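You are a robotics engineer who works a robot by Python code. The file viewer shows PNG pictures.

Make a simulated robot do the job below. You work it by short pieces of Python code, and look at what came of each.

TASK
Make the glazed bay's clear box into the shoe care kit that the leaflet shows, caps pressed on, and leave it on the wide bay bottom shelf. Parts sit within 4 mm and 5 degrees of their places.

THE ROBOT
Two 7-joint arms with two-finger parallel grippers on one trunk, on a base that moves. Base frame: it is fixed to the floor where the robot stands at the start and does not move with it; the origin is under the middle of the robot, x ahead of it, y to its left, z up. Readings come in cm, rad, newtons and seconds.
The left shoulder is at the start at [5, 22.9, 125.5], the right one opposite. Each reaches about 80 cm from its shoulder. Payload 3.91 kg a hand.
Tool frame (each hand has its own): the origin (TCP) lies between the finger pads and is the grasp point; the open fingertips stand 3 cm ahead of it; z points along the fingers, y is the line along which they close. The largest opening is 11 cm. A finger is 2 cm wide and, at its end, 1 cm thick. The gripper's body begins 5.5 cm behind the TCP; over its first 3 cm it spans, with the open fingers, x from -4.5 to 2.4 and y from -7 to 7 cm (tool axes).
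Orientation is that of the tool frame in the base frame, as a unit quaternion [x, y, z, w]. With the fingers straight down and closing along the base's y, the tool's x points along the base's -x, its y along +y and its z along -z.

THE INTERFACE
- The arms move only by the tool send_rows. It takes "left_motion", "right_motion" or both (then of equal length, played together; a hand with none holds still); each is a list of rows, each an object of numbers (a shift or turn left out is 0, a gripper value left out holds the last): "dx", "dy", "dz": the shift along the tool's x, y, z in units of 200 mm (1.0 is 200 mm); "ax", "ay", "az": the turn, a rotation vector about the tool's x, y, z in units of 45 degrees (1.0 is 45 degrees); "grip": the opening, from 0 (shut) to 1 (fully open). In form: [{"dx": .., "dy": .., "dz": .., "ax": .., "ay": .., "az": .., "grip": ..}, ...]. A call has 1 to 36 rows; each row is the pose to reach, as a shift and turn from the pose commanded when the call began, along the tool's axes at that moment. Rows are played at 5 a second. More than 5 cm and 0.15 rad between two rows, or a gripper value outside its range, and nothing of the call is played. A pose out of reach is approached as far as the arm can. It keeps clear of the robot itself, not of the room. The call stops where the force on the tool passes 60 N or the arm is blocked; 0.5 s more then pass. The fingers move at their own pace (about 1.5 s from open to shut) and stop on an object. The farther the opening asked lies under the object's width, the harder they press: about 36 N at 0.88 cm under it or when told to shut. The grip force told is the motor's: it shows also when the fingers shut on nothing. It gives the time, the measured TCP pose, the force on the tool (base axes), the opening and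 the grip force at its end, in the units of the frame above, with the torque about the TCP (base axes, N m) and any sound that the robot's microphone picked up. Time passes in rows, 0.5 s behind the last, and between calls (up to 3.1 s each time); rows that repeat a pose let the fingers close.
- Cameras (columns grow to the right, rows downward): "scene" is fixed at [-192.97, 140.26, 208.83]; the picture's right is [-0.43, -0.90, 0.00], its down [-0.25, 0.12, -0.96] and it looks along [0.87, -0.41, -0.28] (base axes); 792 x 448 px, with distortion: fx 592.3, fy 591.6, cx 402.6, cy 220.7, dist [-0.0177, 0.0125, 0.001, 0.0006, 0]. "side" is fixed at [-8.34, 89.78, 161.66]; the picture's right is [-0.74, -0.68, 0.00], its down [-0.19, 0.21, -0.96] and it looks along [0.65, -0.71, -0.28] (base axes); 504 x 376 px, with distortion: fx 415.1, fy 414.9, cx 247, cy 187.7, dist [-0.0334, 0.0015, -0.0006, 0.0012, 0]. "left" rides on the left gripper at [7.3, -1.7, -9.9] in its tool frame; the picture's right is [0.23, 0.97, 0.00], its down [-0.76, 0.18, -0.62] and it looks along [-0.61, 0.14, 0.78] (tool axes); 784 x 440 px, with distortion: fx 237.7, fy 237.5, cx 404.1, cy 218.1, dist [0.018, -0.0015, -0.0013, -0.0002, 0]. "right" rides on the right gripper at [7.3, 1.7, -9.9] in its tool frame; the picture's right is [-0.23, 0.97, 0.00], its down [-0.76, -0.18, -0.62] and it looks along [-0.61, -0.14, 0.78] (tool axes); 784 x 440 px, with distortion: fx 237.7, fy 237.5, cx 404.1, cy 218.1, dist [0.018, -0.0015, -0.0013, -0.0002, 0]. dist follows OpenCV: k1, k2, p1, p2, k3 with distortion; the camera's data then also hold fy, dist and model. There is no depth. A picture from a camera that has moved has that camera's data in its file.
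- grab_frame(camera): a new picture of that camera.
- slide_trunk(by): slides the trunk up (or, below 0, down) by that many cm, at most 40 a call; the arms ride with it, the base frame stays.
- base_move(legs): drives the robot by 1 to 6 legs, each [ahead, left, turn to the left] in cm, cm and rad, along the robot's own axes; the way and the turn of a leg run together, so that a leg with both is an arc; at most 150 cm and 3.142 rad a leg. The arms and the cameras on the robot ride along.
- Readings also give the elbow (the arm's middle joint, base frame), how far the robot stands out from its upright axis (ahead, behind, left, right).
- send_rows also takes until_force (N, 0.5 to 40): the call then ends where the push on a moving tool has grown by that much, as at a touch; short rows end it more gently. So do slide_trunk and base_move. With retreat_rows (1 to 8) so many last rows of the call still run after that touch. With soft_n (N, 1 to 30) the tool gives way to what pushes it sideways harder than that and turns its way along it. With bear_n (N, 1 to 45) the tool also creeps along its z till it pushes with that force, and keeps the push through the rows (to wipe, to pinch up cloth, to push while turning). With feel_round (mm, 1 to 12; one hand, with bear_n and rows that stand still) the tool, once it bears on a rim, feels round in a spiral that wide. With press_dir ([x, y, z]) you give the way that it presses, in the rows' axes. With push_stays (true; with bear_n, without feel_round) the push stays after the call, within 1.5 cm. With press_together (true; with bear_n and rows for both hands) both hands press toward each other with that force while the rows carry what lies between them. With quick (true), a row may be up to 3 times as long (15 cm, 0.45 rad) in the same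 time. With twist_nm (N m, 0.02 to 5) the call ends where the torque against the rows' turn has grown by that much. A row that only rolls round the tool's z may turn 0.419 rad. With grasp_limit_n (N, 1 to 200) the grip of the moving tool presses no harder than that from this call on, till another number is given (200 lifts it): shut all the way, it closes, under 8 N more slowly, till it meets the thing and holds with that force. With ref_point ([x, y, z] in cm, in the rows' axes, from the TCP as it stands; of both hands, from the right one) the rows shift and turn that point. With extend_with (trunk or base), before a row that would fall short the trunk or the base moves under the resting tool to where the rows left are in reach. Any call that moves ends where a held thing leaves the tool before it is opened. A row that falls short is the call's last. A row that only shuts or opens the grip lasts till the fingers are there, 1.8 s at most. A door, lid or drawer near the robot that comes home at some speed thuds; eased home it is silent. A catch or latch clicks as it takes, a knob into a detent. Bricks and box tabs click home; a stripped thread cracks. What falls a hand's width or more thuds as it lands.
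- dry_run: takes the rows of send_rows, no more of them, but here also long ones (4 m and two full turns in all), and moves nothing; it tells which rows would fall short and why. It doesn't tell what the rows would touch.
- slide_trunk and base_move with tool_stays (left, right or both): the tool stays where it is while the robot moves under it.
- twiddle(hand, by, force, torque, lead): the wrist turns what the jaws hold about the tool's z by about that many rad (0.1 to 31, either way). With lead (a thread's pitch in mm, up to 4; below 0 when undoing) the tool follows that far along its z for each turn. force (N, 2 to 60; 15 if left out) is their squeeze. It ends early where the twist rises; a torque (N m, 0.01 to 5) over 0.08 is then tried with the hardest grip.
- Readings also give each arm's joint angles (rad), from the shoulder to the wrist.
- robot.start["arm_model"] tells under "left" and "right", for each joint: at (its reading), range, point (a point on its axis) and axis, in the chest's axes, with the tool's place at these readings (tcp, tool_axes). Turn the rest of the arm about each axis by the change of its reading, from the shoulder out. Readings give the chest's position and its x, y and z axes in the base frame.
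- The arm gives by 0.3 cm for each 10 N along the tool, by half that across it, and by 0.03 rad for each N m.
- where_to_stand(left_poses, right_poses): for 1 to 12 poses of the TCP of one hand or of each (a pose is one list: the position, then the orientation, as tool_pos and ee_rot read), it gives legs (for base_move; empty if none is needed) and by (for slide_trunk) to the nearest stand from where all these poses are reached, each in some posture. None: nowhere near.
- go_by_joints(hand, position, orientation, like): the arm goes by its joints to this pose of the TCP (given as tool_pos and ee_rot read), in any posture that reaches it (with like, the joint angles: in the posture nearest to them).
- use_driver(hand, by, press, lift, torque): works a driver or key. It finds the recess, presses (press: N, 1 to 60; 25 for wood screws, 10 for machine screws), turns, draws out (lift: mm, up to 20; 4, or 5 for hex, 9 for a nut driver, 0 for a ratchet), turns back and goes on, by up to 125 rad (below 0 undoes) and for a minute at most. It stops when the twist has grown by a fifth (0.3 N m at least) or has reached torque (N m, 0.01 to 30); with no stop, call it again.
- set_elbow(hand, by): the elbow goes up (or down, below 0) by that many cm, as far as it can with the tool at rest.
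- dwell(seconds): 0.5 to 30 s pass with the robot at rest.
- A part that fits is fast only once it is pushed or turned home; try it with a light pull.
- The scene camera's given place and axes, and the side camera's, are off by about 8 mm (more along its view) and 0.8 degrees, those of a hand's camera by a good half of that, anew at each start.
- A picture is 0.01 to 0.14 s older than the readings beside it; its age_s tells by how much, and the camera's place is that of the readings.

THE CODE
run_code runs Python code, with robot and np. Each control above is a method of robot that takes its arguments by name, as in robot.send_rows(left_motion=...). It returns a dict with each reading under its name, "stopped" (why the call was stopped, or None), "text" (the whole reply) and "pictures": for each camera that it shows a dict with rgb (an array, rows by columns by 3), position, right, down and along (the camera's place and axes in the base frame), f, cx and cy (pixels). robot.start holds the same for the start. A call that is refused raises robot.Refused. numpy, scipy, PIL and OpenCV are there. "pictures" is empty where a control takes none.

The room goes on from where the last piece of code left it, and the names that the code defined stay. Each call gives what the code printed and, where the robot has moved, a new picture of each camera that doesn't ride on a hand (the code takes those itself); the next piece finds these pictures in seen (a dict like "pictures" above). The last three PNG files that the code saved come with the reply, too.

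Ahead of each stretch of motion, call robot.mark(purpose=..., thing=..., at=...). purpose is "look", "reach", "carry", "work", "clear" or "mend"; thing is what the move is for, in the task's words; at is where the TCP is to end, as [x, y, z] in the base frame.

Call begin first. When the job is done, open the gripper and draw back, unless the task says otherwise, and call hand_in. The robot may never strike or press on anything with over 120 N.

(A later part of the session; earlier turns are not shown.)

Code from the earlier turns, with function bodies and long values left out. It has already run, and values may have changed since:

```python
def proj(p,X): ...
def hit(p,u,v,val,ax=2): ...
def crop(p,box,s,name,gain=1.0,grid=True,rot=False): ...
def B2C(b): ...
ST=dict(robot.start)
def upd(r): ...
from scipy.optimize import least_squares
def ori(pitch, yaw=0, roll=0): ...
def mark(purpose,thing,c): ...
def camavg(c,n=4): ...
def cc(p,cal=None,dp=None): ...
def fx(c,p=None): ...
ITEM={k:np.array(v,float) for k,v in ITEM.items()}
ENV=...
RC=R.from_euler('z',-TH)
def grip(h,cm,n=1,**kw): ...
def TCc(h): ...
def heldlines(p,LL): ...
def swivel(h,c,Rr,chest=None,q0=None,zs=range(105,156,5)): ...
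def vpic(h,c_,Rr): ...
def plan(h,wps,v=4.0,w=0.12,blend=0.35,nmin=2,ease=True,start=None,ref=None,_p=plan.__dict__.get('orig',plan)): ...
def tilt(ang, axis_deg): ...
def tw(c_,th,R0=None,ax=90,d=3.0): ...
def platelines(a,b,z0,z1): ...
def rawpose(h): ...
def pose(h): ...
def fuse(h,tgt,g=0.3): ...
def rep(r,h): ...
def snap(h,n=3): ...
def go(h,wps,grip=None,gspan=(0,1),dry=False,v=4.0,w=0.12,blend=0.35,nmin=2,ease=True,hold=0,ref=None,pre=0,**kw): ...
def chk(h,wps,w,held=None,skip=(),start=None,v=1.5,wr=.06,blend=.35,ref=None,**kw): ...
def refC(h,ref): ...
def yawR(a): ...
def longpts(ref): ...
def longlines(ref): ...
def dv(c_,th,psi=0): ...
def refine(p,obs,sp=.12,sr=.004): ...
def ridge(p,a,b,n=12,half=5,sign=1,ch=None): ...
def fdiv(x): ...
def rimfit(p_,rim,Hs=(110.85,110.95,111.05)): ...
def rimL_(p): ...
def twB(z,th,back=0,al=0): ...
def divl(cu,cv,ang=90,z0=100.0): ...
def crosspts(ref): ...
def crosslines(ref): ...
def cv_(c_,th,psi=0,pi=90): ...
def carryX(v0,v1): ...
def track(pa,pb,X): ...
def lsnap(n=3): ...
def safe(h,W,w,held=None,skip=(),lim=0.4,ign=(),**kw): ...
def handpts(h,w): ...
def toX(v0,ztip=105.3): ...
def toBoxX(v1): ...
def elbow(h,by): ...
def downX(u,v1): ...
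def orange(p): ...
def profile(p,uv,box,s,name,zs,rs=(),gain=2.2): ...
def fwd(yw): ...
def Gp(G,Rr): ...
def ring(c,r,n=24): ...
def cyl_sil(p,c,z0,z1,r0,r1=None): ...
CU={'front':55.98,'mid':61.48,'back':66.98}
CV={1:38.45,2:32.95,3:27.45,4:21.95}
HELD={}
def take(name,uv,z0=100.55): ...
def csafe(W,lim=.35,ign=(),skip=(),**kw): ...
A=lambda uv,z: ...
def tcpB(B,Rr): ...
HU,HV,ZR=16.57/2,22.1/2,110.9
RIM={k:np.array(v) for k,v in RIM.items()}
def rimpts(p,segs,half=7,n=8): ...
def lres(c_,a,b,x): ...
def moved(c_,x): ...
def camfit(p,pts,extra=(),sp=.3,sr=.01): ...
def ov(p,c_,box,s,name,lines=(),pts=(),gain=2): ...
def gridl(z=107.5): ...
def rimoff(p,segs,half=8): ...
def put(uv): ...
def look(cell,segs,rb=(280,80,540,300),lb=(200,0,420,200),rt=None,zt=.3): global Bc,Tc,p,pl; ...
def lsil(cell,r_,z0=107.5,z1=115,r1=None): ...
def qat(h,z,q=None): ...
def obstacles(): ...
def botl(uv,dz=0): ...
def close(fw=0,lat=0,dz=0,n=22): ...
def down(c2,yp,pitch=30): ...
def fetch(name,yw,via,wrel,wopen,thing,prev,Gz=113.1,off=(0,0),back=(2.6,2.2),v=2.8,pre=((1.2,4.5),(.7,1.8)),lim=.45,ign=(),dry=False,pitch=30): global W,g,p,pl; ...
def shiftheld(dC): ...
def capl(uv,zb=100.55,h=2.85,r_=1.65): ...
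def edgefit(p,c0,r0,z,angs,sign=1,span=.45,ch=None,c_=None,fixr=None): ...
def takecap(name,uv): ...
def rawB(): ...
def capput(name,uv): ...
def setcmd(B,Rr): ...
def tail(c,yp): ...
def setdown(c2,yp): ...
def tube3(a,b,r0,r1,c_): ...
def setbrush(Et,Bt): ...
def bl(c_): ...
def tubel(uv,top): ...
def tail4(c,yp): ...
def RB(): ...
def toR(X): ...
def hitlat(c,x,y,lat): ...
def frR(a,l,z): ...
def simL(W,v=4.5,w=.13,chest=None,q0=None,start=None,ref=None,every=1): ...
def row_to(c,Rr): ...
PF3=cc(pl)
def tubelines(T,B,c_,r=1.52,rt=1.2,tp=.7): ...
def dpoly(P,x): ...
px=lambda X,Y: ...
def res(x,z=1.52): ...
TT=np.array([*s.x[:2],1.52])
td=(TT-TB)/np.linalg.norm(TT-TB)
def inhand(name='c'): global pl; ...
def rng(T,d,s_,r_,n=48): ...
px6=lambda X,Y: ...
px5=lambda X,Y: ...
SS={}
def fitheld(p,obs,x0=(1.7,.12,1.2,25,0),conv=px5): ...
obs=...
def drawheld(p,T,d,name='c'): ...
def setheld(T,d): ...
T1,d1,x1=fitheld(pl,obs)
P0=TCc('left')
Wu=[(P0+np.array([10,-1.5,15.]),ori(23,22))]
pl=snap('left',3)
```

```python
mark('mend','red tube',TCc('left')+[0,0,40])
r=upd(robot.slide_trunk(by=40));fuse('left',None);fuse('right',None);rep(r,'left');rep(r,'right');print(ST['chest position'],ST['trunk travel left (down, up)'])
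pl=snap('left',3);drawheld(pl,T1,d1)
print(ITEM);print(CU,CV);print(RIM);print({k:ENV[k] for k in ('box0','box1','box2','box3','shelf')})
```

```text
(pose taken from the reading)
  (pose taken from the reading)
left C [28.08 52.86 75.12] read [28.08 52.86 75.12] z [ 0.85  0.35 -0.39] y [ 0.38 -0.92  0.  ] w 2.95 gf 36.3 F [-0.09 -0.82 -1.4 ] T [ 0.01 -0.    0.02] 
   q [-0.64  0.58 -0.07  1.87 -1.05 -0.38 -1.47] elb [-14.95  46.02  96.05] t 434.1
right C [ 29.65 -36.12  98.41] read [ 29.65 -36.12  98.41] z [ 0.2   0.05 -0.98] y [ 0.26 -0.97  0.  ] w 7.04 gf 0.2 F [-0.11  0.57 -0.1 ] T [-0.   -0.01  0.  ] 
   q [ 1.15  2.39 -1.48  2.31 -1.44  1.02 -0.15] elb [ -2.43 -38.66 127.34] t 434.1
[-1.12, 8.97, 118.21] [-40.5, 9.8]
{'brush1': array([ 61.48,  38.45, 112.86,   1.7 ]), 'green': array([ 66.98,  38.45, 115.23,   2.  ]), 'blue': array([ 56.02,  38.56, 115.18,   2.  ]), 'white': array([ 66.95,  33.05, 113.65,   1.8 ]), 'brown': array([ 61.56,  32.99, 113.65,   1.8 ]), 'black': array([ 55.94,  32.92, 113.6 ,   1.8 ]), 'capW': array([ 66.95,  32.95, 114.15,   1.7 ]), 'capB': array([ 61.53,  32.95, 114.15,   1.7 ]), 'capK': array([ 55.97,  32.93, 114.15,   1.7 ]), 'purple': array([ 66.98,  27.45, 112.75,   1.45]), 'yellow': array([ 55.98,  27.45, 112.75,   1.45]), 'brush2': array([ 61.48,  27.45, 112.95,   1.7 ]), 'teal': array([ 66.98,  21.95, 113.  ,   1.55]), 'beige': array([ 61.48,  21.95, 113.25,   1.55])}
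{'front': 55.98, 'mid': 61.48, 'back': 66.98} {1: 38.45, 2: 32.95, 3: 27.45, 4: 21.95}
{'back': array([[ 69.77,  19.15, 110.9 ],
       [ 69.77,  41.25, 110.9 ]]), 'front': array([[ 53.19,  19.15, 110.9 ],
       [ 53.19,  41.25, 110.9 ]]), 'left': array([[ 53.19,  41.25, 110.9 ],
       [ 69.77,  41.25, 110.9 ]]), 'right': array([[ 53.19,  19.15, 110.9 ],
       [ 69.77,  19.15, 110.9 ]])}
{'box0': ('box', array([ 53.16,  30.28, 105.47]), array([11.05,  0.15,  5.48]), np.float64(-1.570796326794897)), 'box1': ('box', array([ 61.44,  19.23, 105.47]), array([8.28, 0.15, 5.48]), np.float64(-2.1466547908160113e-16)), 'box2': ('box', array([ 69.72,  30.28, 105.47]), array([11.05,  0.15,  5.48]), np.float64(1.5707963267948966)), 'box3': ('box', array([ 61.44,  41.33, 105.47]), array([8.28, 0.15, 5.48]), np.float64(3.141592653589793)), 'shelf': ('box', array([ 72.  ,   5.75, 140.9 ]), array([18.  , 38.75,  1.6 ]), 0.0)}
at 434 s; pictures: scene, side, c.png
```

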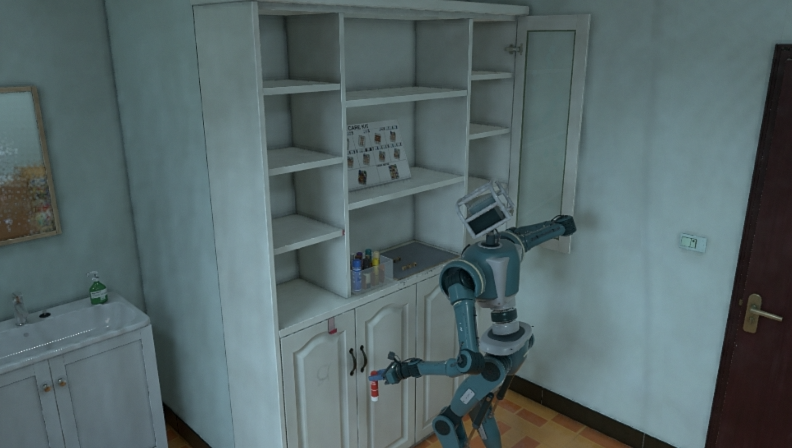

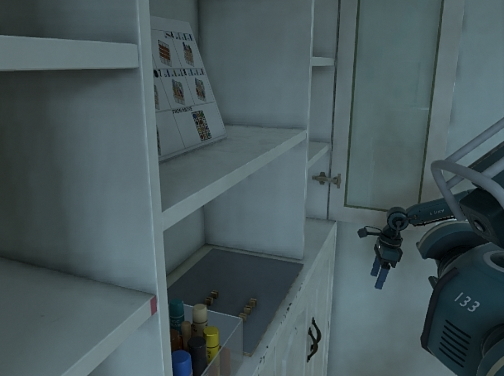

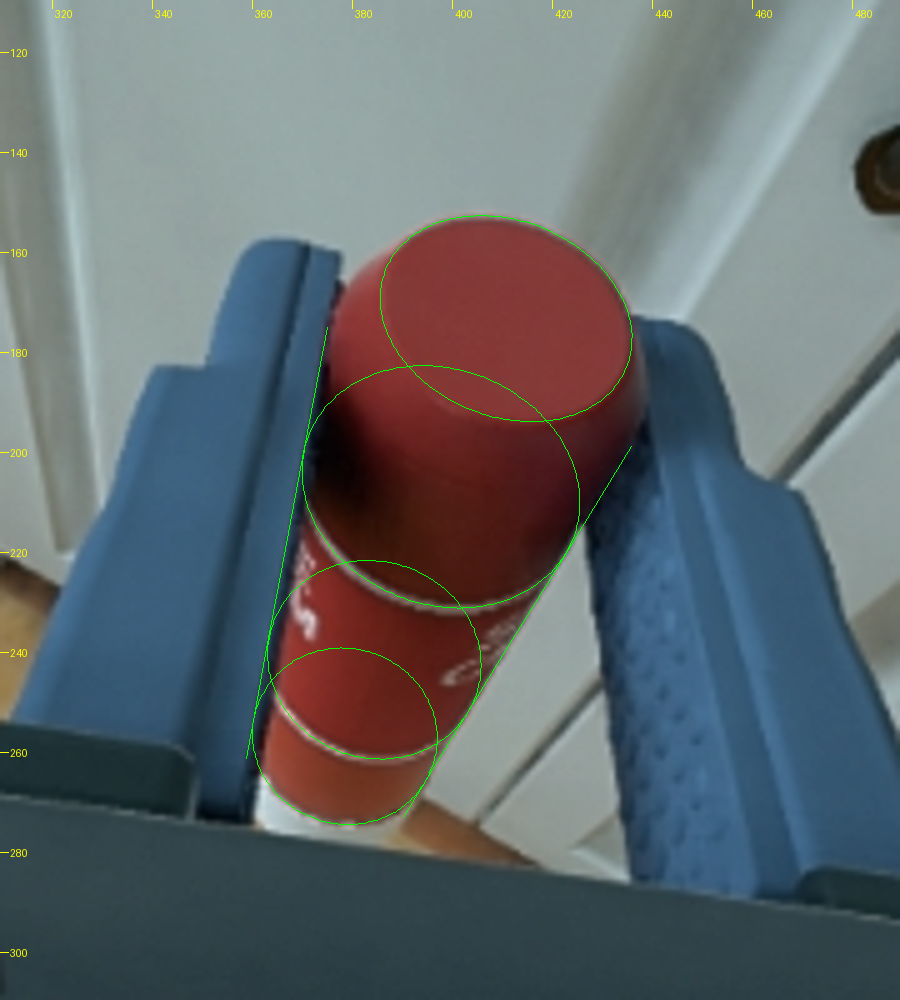

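```python
cs=cc(fx('scene'))
for xy in [(352,348),(352,375),(362,346),(362,371)]: print(hit(cs,*xy,48,0))
ENV['handlesL']=('box',np.array([48,53,72.]),np.array([2,12,12.]),0.0)
TH_=21.5;cell=np.array([55.98,21.95])
print(refC('left',HELD['B']))
Wc=[(np.array([40,53,82.]),ori(TH_,18)),(np.array([45,50,102.]),ori(TH_,10)),(np.array([47.5,39,112.]),ori(TH_,2)),(np.array([50,25.5,113.6]),ori(TH_,0)),(A(cell+[0,.1],112.6),ori(TH_,0))]
path=simL(Wc,v=3.6,w=.1,ref=HELD['B'],every=2)
chk('left',Wc,2.95,held=HELD['pts'],ref=HELD['B'],top=12)
go('left',Wc,dry=True,v=3.6,w=.1,ref=HELD['B'])
```

```text
[48.   48.41 77.93]
[48.   48.72 64.43]
[48.   42.54 76.65]
[48.   42.75 63.94]
[29.26 53.3  63.37]
0 [-0.62  0.65 -0.09  1.91 -0.95 -0.43 -1.52] 0.0 elb [-7.87 41.28 96.9 ] wr [18.37 34.22 84.05]
2 [-0.56  0.85 -0.14  2.07 -0.66 -0.6  -1.65] 0.0 elb [-4.26 45.85 99.66] wr [21.5  33.8  89.89]
4 [-0.44  1.02 -0.17  2.19 -0.42 -0.73 -1.74] 0.0 elb [ -0.27  48.91 102.35] wr [24.62 33.4  95.75]
6 [-0.28  1.16 -0.18  2.27 -0.17 -0.82 -1.82] 0.0 elb [  3.36  51.01 105.45] wr [ 27.16  32.98 101.87]
8 [-0.09  1.28 -0.19  2.34  0.1  -0.89 -1.91] 0.0 elb [  6.2   52.31 108.78] wr [ 28.86  32.55 108.39]
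10 [ 0.21  1.31 -0.23  2.36  0.41 -0.98 -2.08] 0.0 elb [  8.72  52.54 110.25] wr [ 30.26  32.12 115.06]
12 [ 0.56  1.19 -0.32  2.34  0.64 -1.16 -2.28] 0.0 elb [ 13.09  51.3  109.03] wr [ 31.32  30.71 121.16]
14 [ 0.88  1.   -0.43  2.32  0.71 -1.39 -2.36] 0.0 elb [ 19.62  48.37 108.43] wr [ 31.63  27.16 126.02]
16 [ 1.11  0.8  -0.54  2.28  0.72 -1.57 -2.36] 0.0 elb [ 25.81  44.29 109.89] wr [ 31.8   22.74 129.99]
18 [ 1.25  0.59 -0.68  2.23  0.63 -1.7  -2.29] 0.0 elb [ 30.61  39.06 111.47] wr [ 31.72  16.63 131.47]
20 [ 1.35  0.4  -0.81  2.14  0.53 -1.76 -2.22] 0.0 elb [ 33.76  33.42 113.04] wr [ 32.05  10.24 132.11]
22 [ 1.37  0.29 -0.89  1.95  0.44 -1.66 -2.23] 0.0 elb [ 34.83  30.11 113.3 ] wr [ 35.94   6.14 131.42]
23 [ 1.37  0.27 -0.9   1.92  0.43 -1.64 -2.23] 0.0 elb [ 34.97  29.53 113.35] wr [ 36.7    5.45 131.27]
  clear: held-yellow 1.7@50, held-box0 1.9@51, held-box1 2.0@53, held-beige 2.4@53, held-counter 3.3@27, held-front 3.4@27, held-capK 4.0@43, held-handlesL 4.0@16, held-black_n 4.4@43, held-black 4.4@43, held-black_s 4.4@43, held-box3 4.5@37 | ik 0.00 [ 1.37  0.27 -0.91  1.92  0.43 -1.64 -2.23]
24 every row is in reach
at 434 s; pictures: scene, side
```

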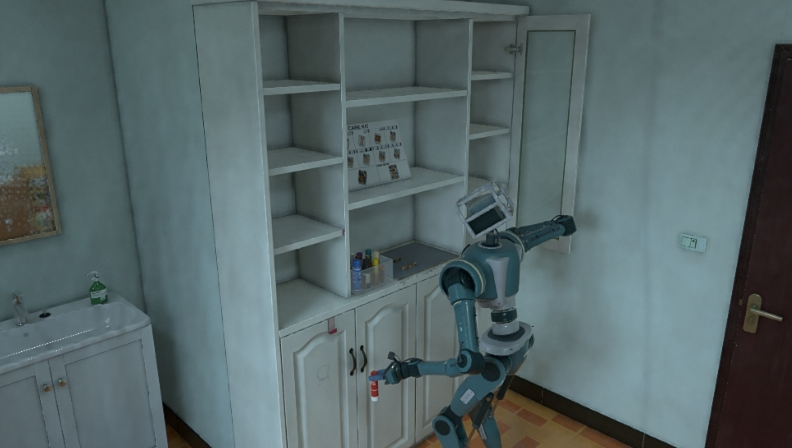

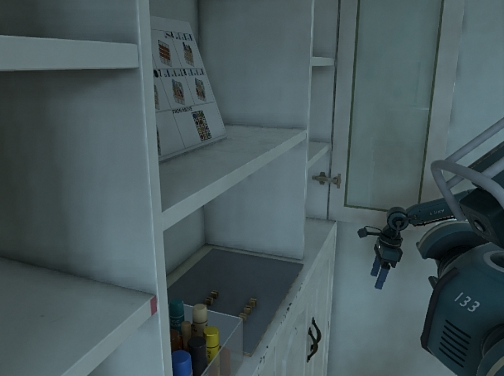

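```python
mark('carry','red tube',A(cell,112.6)-(RC*ori(TH_,0)).apply(HELD['B']))
r=go('left',Wc,v=3.6,w=.1,ref=HELD['B'])
pl=snap('left',5);print(refC('left',HELD['B']),refC('left',HELD['T']))
drawheld(pl,T1,d1,'a')
ov(pl,cc(pl),(170,100,500,310),4,'c',lines=list(RIM.values())+gridl(),gain=1.7)
crop(pl,(170,100,500,310),4,'b',1.7)
```

```text
left C [ 54.32  21.97 124.29] read [ 54.15  21.8  124.23] z [ 0.93 -0.   -0.36] y [-0. -1. -0.] w 2.95 gf 35.5 F [-0.74 -0.26 -0.7 ] T [-0.04  0.05  0.01] 
   q [ 1.37  0.28 -0.92  1.93  0.43 -1.64 -2.22] elb [ 29.54  45.34 113.67] t 439.3
[ 55.93  21.99 112.58] [ 55.91  21.97 125.47]
at 439 s; pictures: scene, side, a.png, c.png, b.png
```

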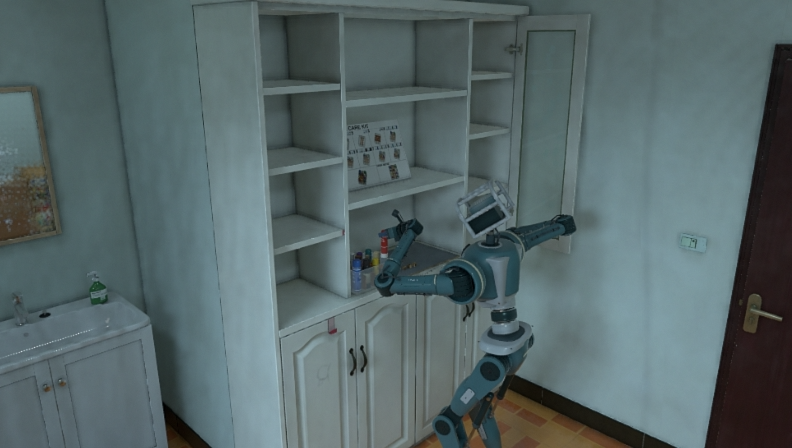

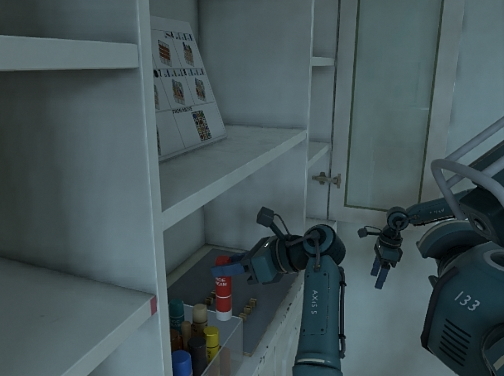

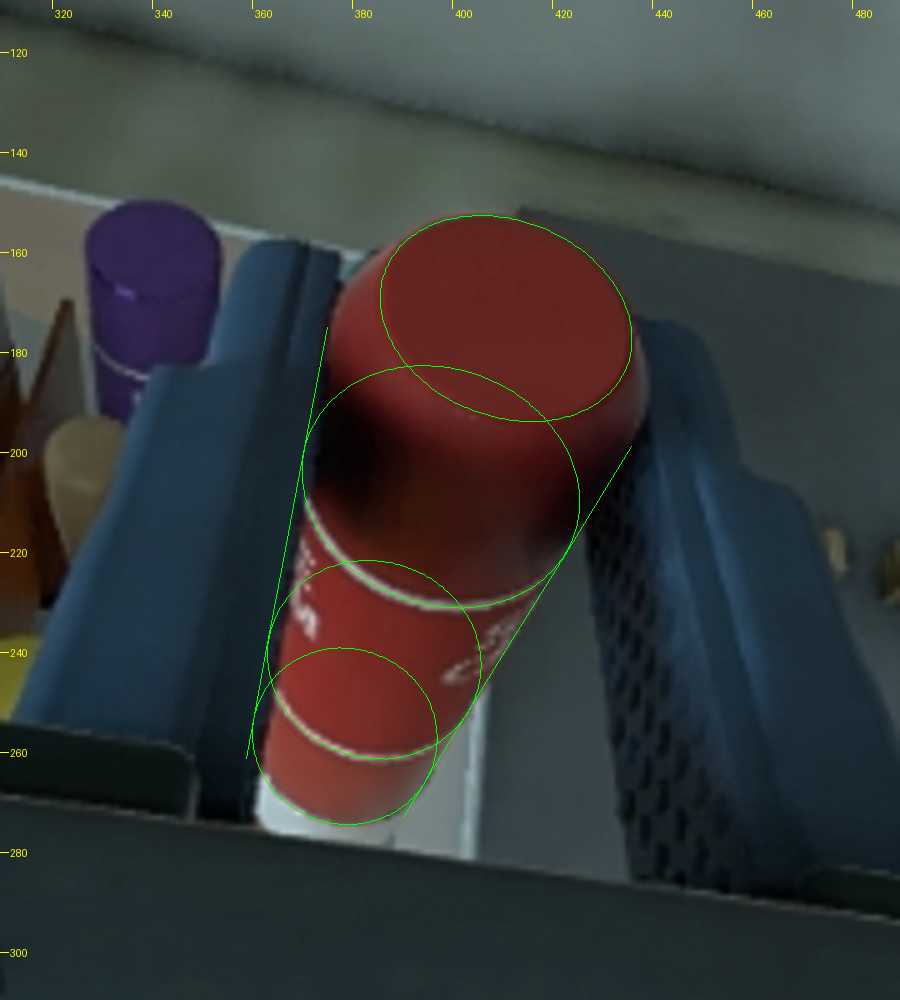

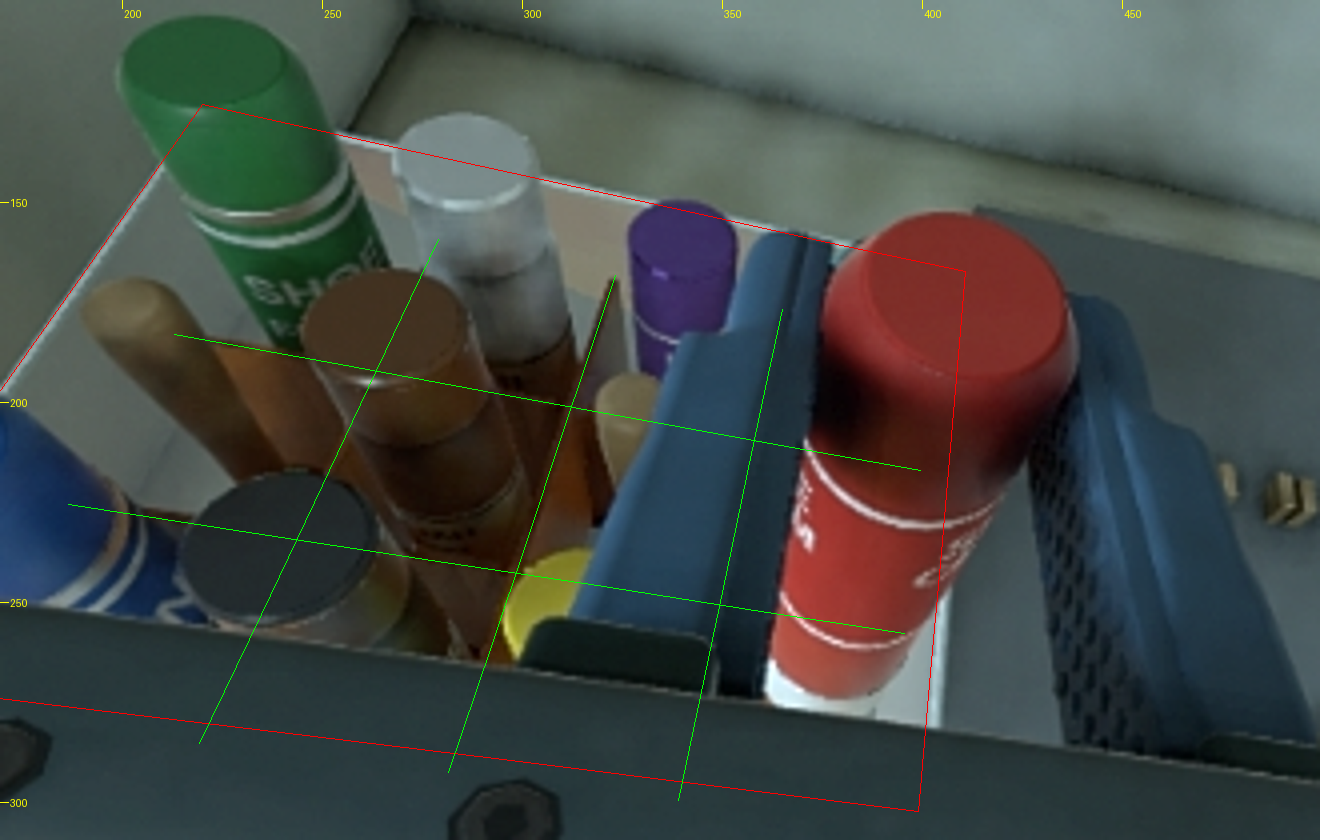

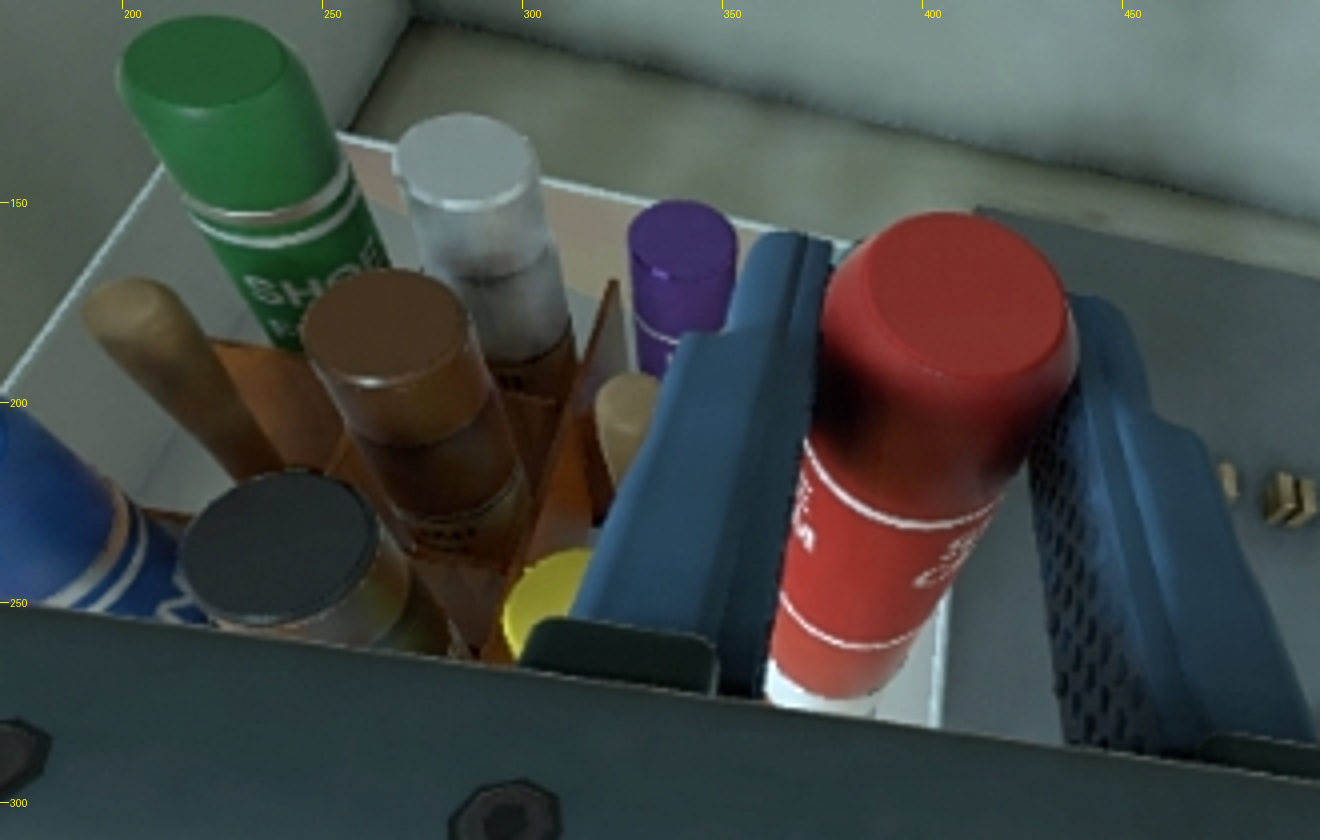

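```python
pts=rimpts(pl,[('back',.53,.62),('back',.79,.85),('back',.32,.36),('left',.42,.80),('right',.13,.24)],half=5)
c0=cc(pl);o={}
for k,uv in pts:
    ax=0 if k in('back','front') else 1;o.setdefault(k,[]).append(round(hit(c0,*uv,ZR)[ax]-RIM[k][0][ax],2))
print(o)
cf=camfit(pl,pts,sp=.3,sr=.006)
def viacam(c0,cf,X):
    A0=np.array([c0['right'],c0['down'],c0['along']]);A1=np.array([cf['right'],cf['down'],cf['along']]);return cf['position']+A1.T@(A0@(X-c0['position']))
tp,tR=pl['tcp'];Tc=B2C(tp+tR.apply(T1));Bc=B2C(tp+tR.apply(T1+12.89*d1))
print('model',Tc,Bc,'\nvs box',viacam(c0,cf,Tc),viacam(c0,cf,Bc))
ov(pl,cf,(170,100,500,310),4,'c',lines=list(RIM.values())+gridl()+[ring(A(ITEM[k][:2],ITEM[k][2]),1.6) for k in('capW','capB','capK')],pts=pts,gain=1.7)
pd_=fx('side',camavg('side',8));cd=cc(pd_)
ov(pd_,cd,(160,245,270,376),8,'b',lines=list(RIM.values())+[(l,(0,255,0)) for l in tubelines(refC('left',HELD['T']),refC('left',HELD['B']),cd,1.54,1.14)]+[(ring(A(ITEM[k][:2],ITEM[k][2]),1.15),(0,255,255)) for k in('beige','teal','yellow')],gain=1.5)
```

```text
{'back': [np.float64(-0.07), np.float64(-0.07), np.float64(-0.07), np.float64(-0.07), np.float64(-0.07), np.float64(-0.07), np.float64(-0.52), np.float64(-0.78), np.float64(-0.1), np.float64(-0.1), np.float64(-0.11), np.float64(-0.1), np.float64(-0.1), np.float64(-0.08), np.float64(-0.05), np.float64(0.77), np.float64(-0.02), np.float64(0.01), np.float64(0.03), np.float64(0.1), np.float64(0.24), np.float64(0.54), np.float64(0.56), np.float64(0.62)], 'left': [np.float64(-0.06), np.float64(-0.07), np.float64(-0.07), np.float64(-0.07), np.float64(-0.07), np.float64(-0.08), np.float64(-0.08), np.float64(-0.09)], 'right': [np.float64(-0.14), np.float64(-0.14), np.float64(-0.13), np.float64(-0.13), np.float64(-0.13), np.float64(-0.13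), np.float64(-0.13), np.float64(-0.12)]}
camfit [ 0.   -0.01 -0.13] [ 0.4  -0.06 -0.31] rms px 1.34 max 4.40
model [ 55.91  21.82 125.47] [ 55.93  21.9  112.58] 
vs box [ 55.92  21.82 125.34] [ 55.95  22.   112.45]
at 439 s; pictures: c.png, b.png
```

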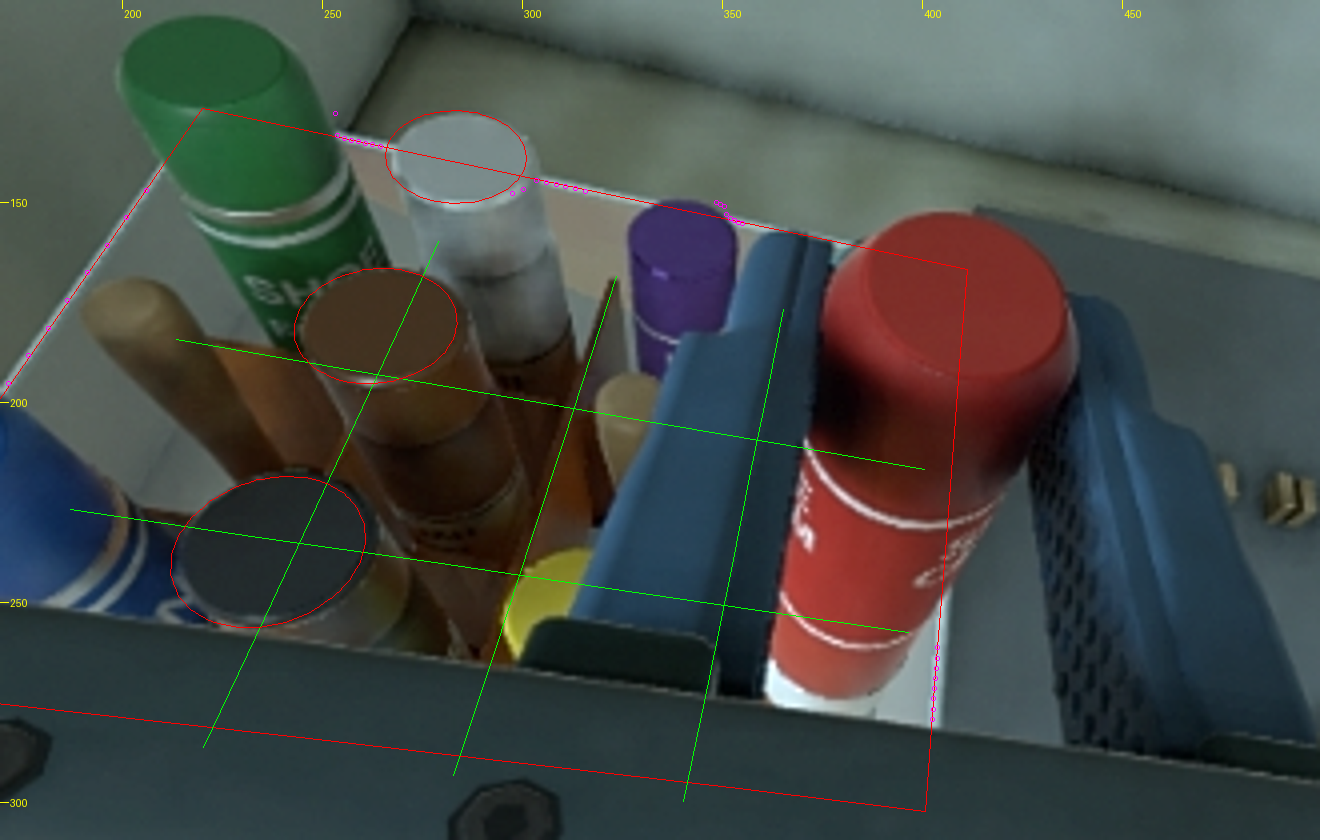

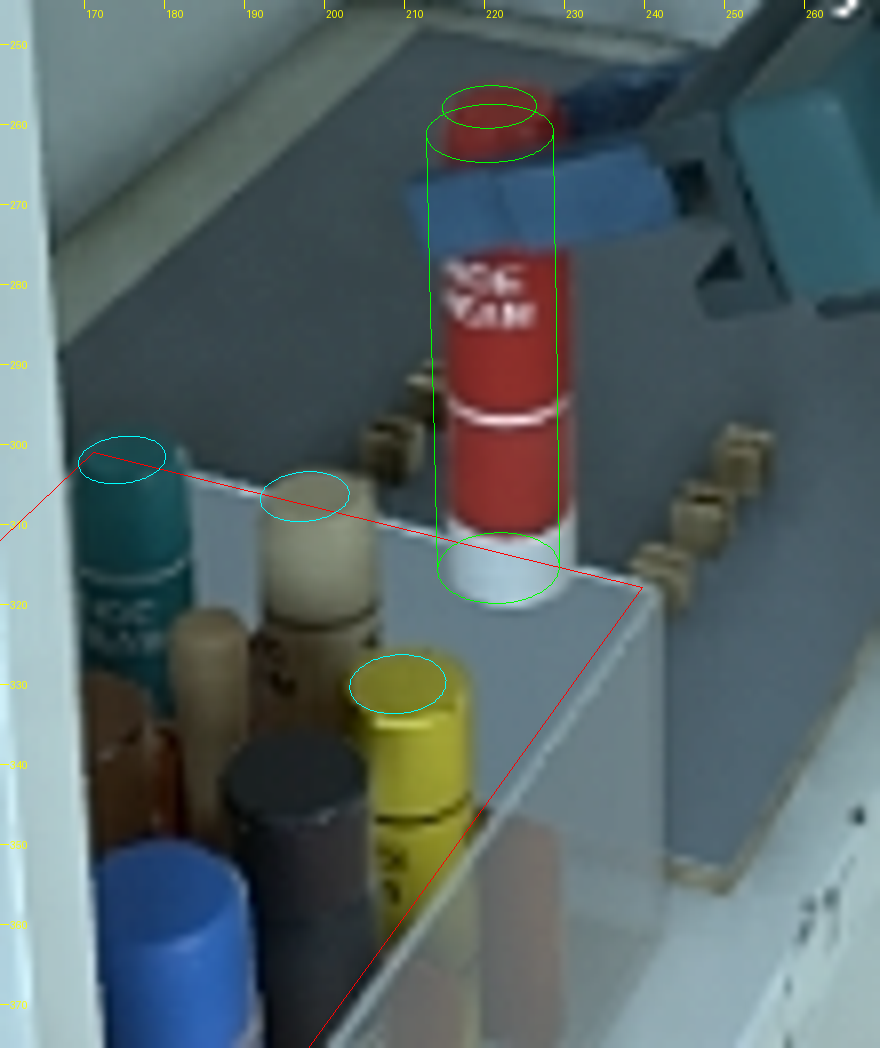

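```python
Wd=[(A(cell+[0.03,0.02],108),ori(TH_,0)),(A(cell+[0.03,0.02],101.55),ori(TH_,0))]
chk('left',Wd,2.95,held=HELD['pts'],ref=HELD['B'],top=10)
go('left',Wd,dry=True,v=2.0,ref=HELD['B'])
mark('carry','red tube',Wd[-1][0]-(RC*ori(TH_,0)).apply(HELD['B']))
r=go('left',Wd,v=2.0,ref=HELD['B'])
pl=snap('left',5);print(refC('left',HELD['B']),refC('left',HELD['T']))
drawheld(pl,T1,d1,'a')
ov(pl,cc(pl),(100,0,520,310),3.2,'c',lines=list(RIM.values())+gridl(),gain=1.7)
pd_=fx('side',camavg('side',8));cd=cc(pd_)
ov(pd_,cd,(160,270,280,376),8,'b',lines=list(RIM.values())+[(l,(0,255,0)) for l in tubelines(refC('left',HELD['T']),refC('left',HELD['B']),cd,1.54,1.14)],gain=1.5)
```

```text
clear: finger-box1 0.3@8, held-LB 0.9@8, held-box1 1.1@5, held-box0 1.1@1, held-X3 1.1@3, finger-yellow 1.5@8, held-counter 1.5@8, held-front 1.5@8, finger-box0 1.6@8, held-beige 2.4@8 | ik 0.00 [ 1.14  0.36 -1.05  2.    0.23 -1.49 -2.12]
8 every row is in reach
left C [ 54.38  21.88 113.27] read [ 54.3   21.68 113.3 ] z [ 0.93 -0.   -0.37] y [-0. -1.  0.] w 2.95 gf 35.8 F [-0.13  0.8   0.1 ] T [-0.01  0.04  0.01] 
   q [ 1.14  0.36 -1.05  2.01  0.23 -1.5  -2.12] elb [ 27.04  46.92 106.88] t 441.2
[ 55.98  21.87 101.56] [ 55.98  21.88 114.45]
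at 441 s; pictures: scene, side, a.png, c.png, b.png
```

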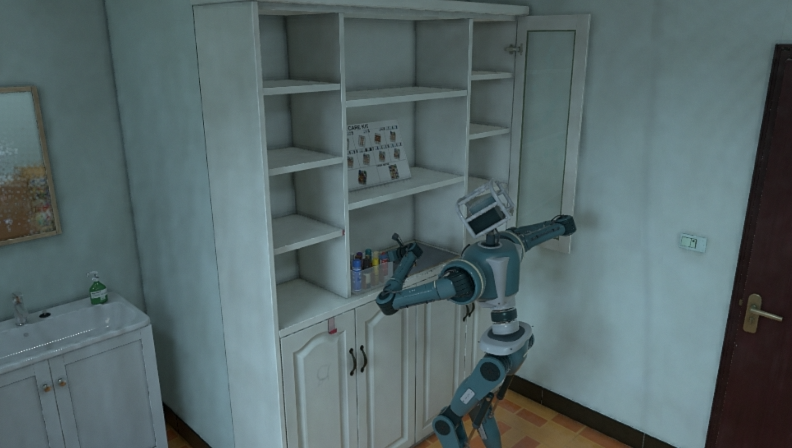

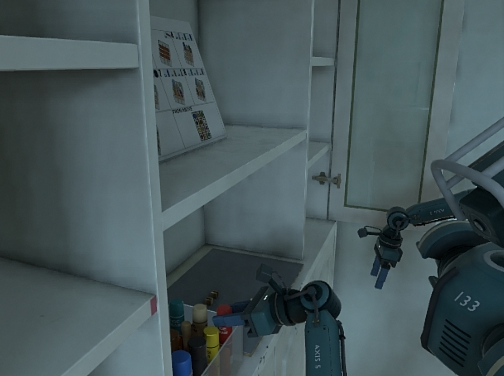

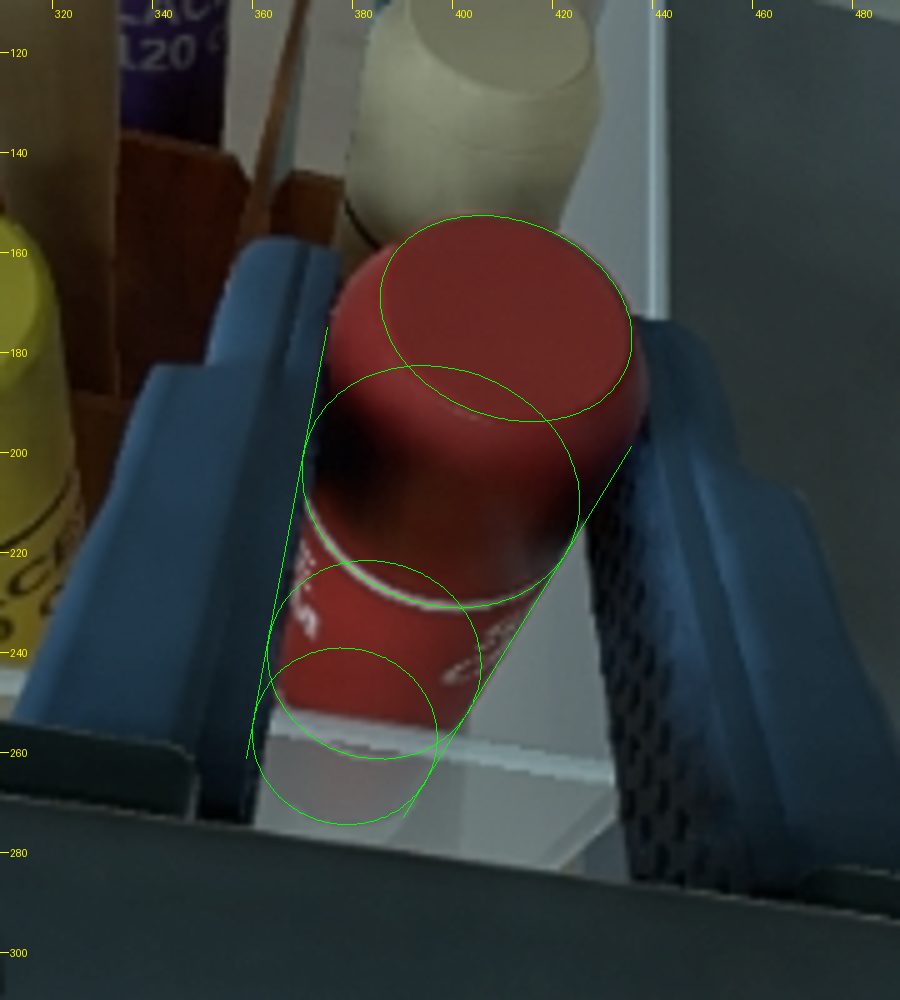

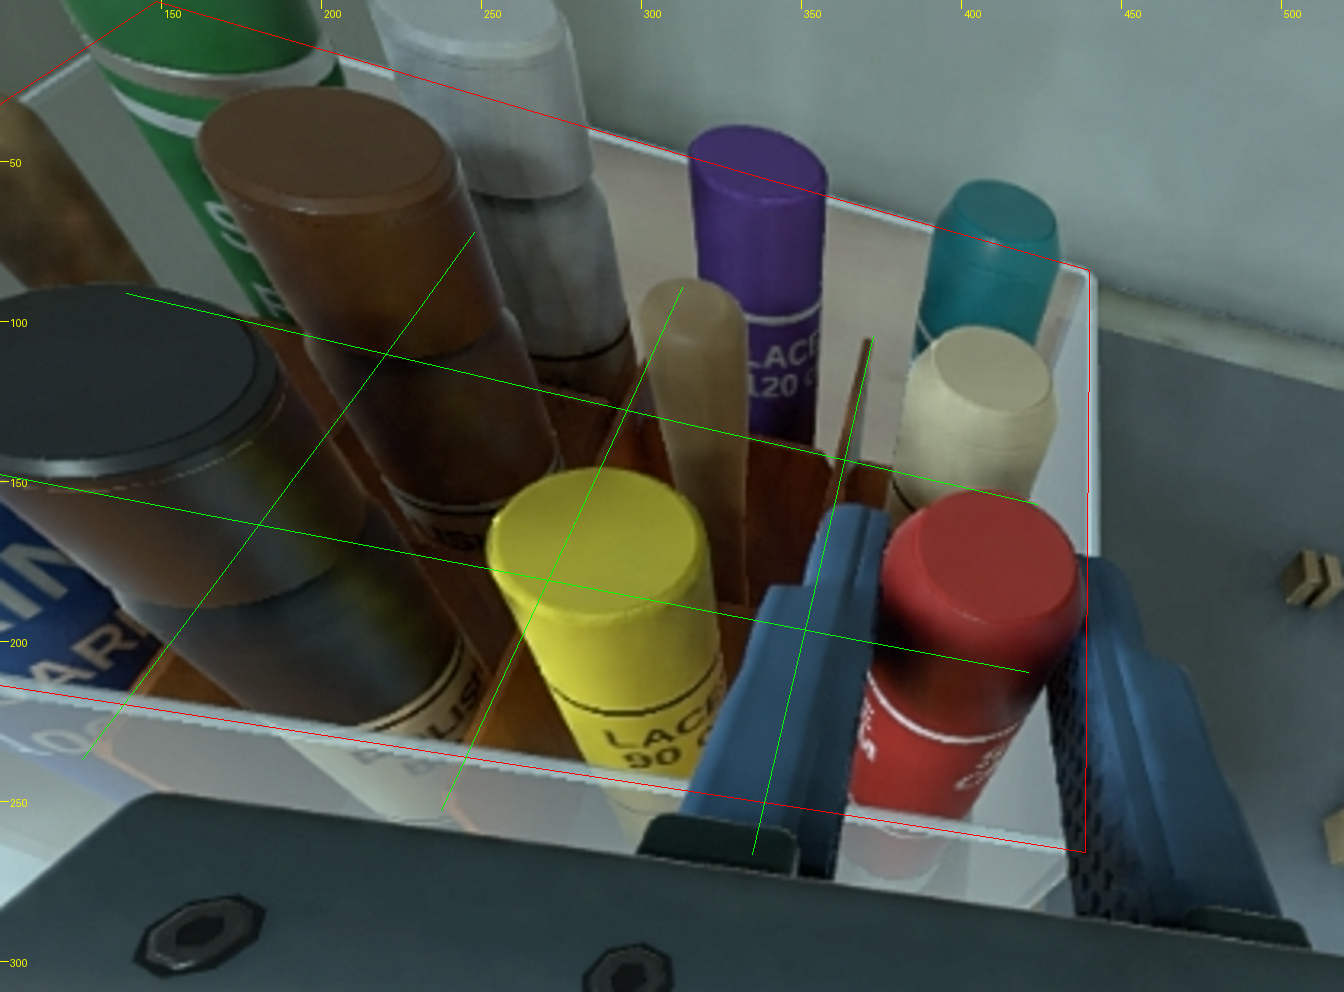

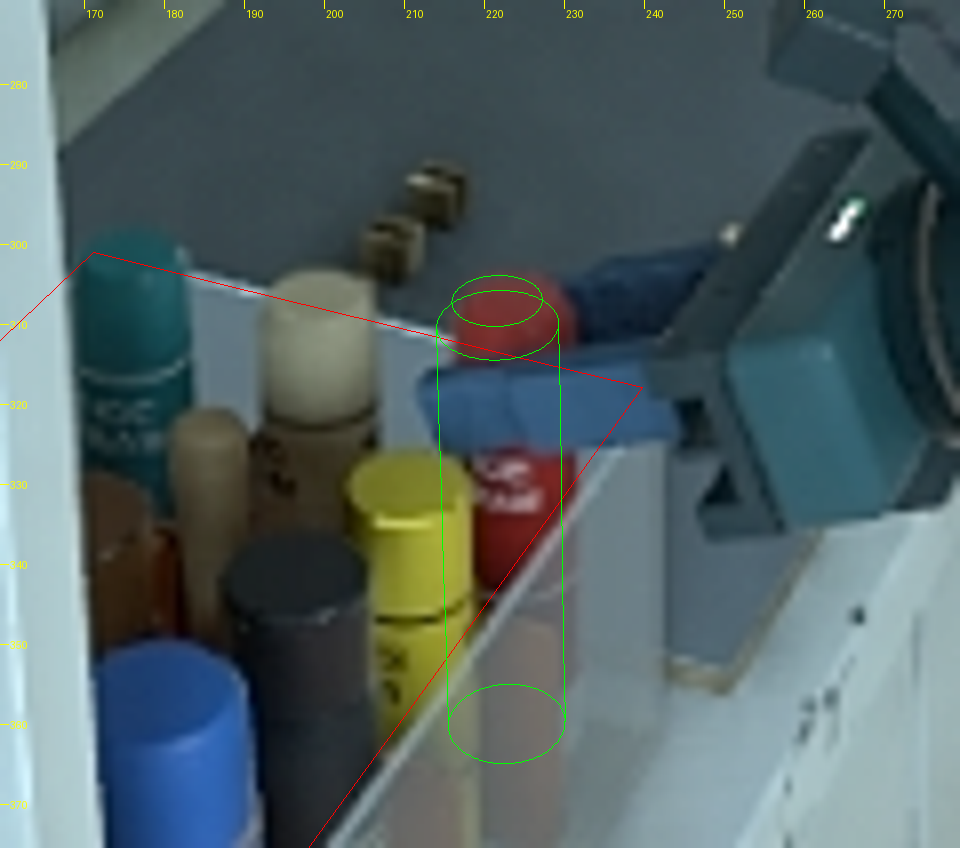

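```python
pts=rimpts(pl,[('back',.47,.56),('back',.25,.33),('right',.42,.92),('front',.33,.62),('front',.04,.13)],half=6)
c0=cc(pl);o={}
for k,uv in pts:
    ax=0 if k in('back','front') else 1;o.setdefault(k,[]).append(float(round(hit(c0,*uv,ZR)[ax]-RIM[k][0][ax],2)))
print(o)
cf=camfit(pl,pts,sp=.25,sr=.006)
tp,tR=pl['tcp'];Tc=B2C(tp+tR.apply(T1));Bc=B2C(tp+tR.apply(T1+12.89*d1))
print('model',Tc,Bc,'\nvs box',viacam(c0,cf,Tc),viacam(c0,cf,Bc))
print('corner',viacam(c0,cf,B2C(tp+tR.apply([-1,1.475+1.12,3]))))
ov(pl,cf,(100,0,520,310),3.2,'c',lines=list(RIM.values())+gridl(),pts=pts,gain=1.7)
```

```text
{'back': [-0.84, -0.2, -0.17, -0.17, -0.19, -0.19, -0.19, -0.19, -0.18, -0.18, -0.18, -0.16, -0.18, -0.18, -0.15, 0.89], 'right': [-0.05, -0.05, -0.04, -0.03, -0.03, -0.03, -0.01, 0.02], 'front': [-0.03, -0.04, -0.05, -0.03, -0.07, -0.03, -0.06, -0.06, -0.01, -0.02, -0.02, -0.02, -0.02, -0.02, -0.03, -0.03]}
camfit [-0.02  0.09  0.03] [ 0.04 -0.14 -0.18] rms px 0.93 max 4.94
model [ 55.98  21.73 114.45] [ 55.98  21.79 101.56] 
vs box [ 55.98  21.8  114.5 ] [ 56.01  21.87 101.61]
corner [ 56.8   19.36 111.29]
at 441 s; pictures: c.png
```

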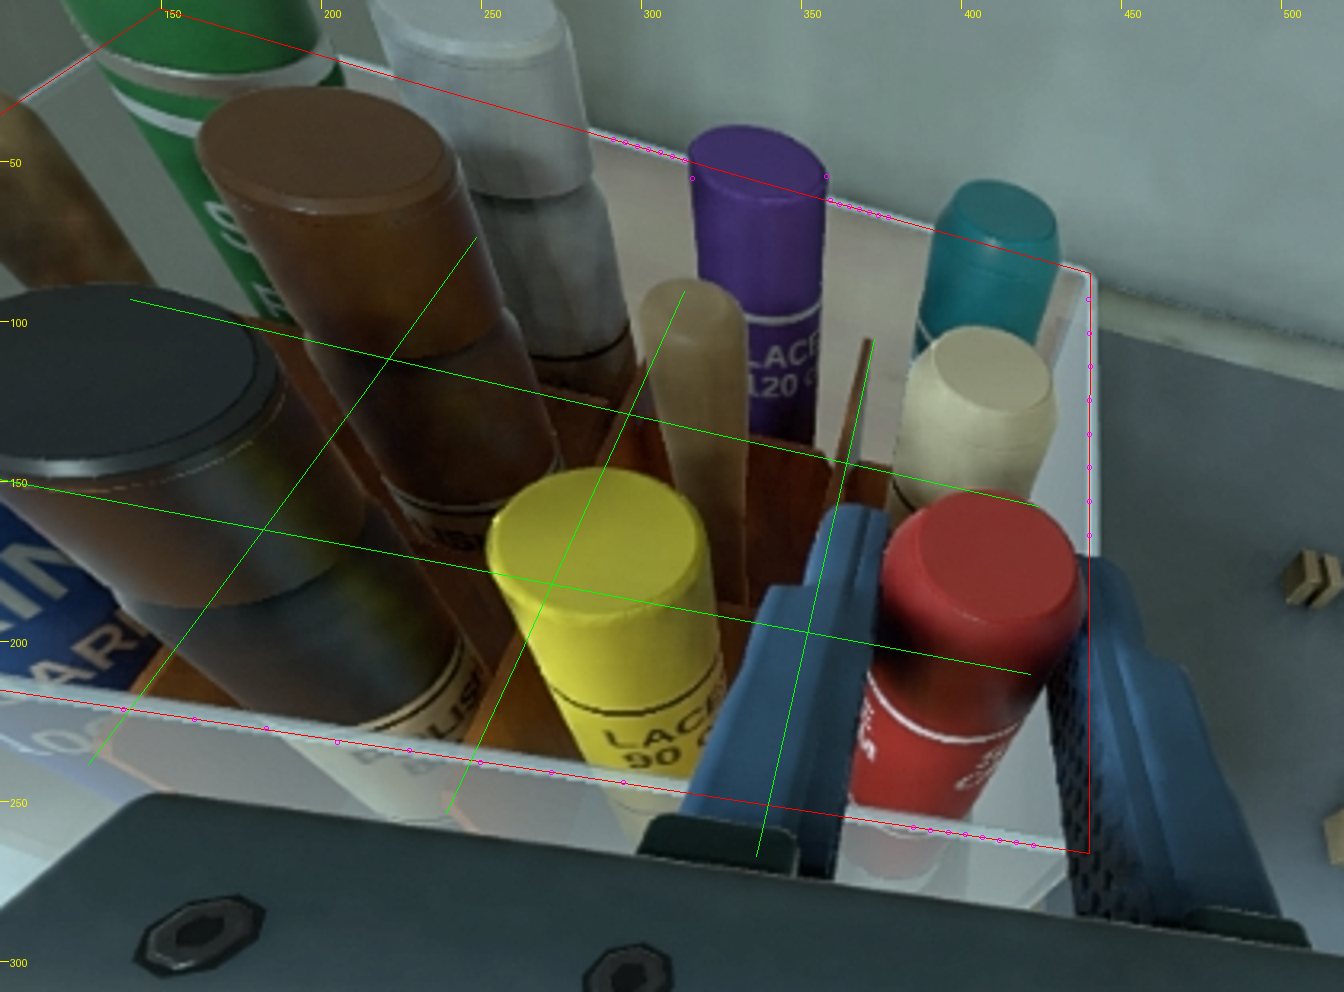

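```python
p0,R0=pose('left');tgt=TCc('left')+[0,.08,-.2]
mark('carry','red tube',tgt)
r=go('left',[(tgt,R0)],nmin=2,ease=False)
mark('clear','red tube',tgt)
r=grip('left',3.9)
pl=snap('left',5)
ov(pl,cc(pl),(300,60,500,300),4.5,'c',lines=list(RIM.values())+gridl()+[(l,(0,255,255)) for l in tubelines(A(cell,113.29),A(cell,100.4),cc(pl),1.54,1.15)],gain=1.7)
```

```text
left C [ 54.32  21.91 113.05] read [ 54.19  21.78 113.01] z [ 0.93 -0.   -0.37] y [-0. -1.  0.] w 2.95 gf 36.1 F [-0.21 -0.56 -1.2 ] T [ 0.01 -0.01 -0.01] 
   q [ 1.14  0.36 -1.06  2.01  0.22 -1.49 -2.12] elb [ 26.95  46.98 106.52] t 442.1
left C [ 54.32  21.91 113.05] read [ 54.21  21.78 113.02] z [ 0.93 -0.   -0.37] y [-0. -1.  0.] w 3.95 gf 0.0 F [ 0.21 -0.29  0.1 ] T [-0.02 -0.02  0.01] 
   q [ 1.14  0.36 -1.06  2.01  0.22 -1.49 -2.12] elb [ 26.95  46.98 106.52] t 442.6
at 443 s; pictures: scene, side, c.png
```

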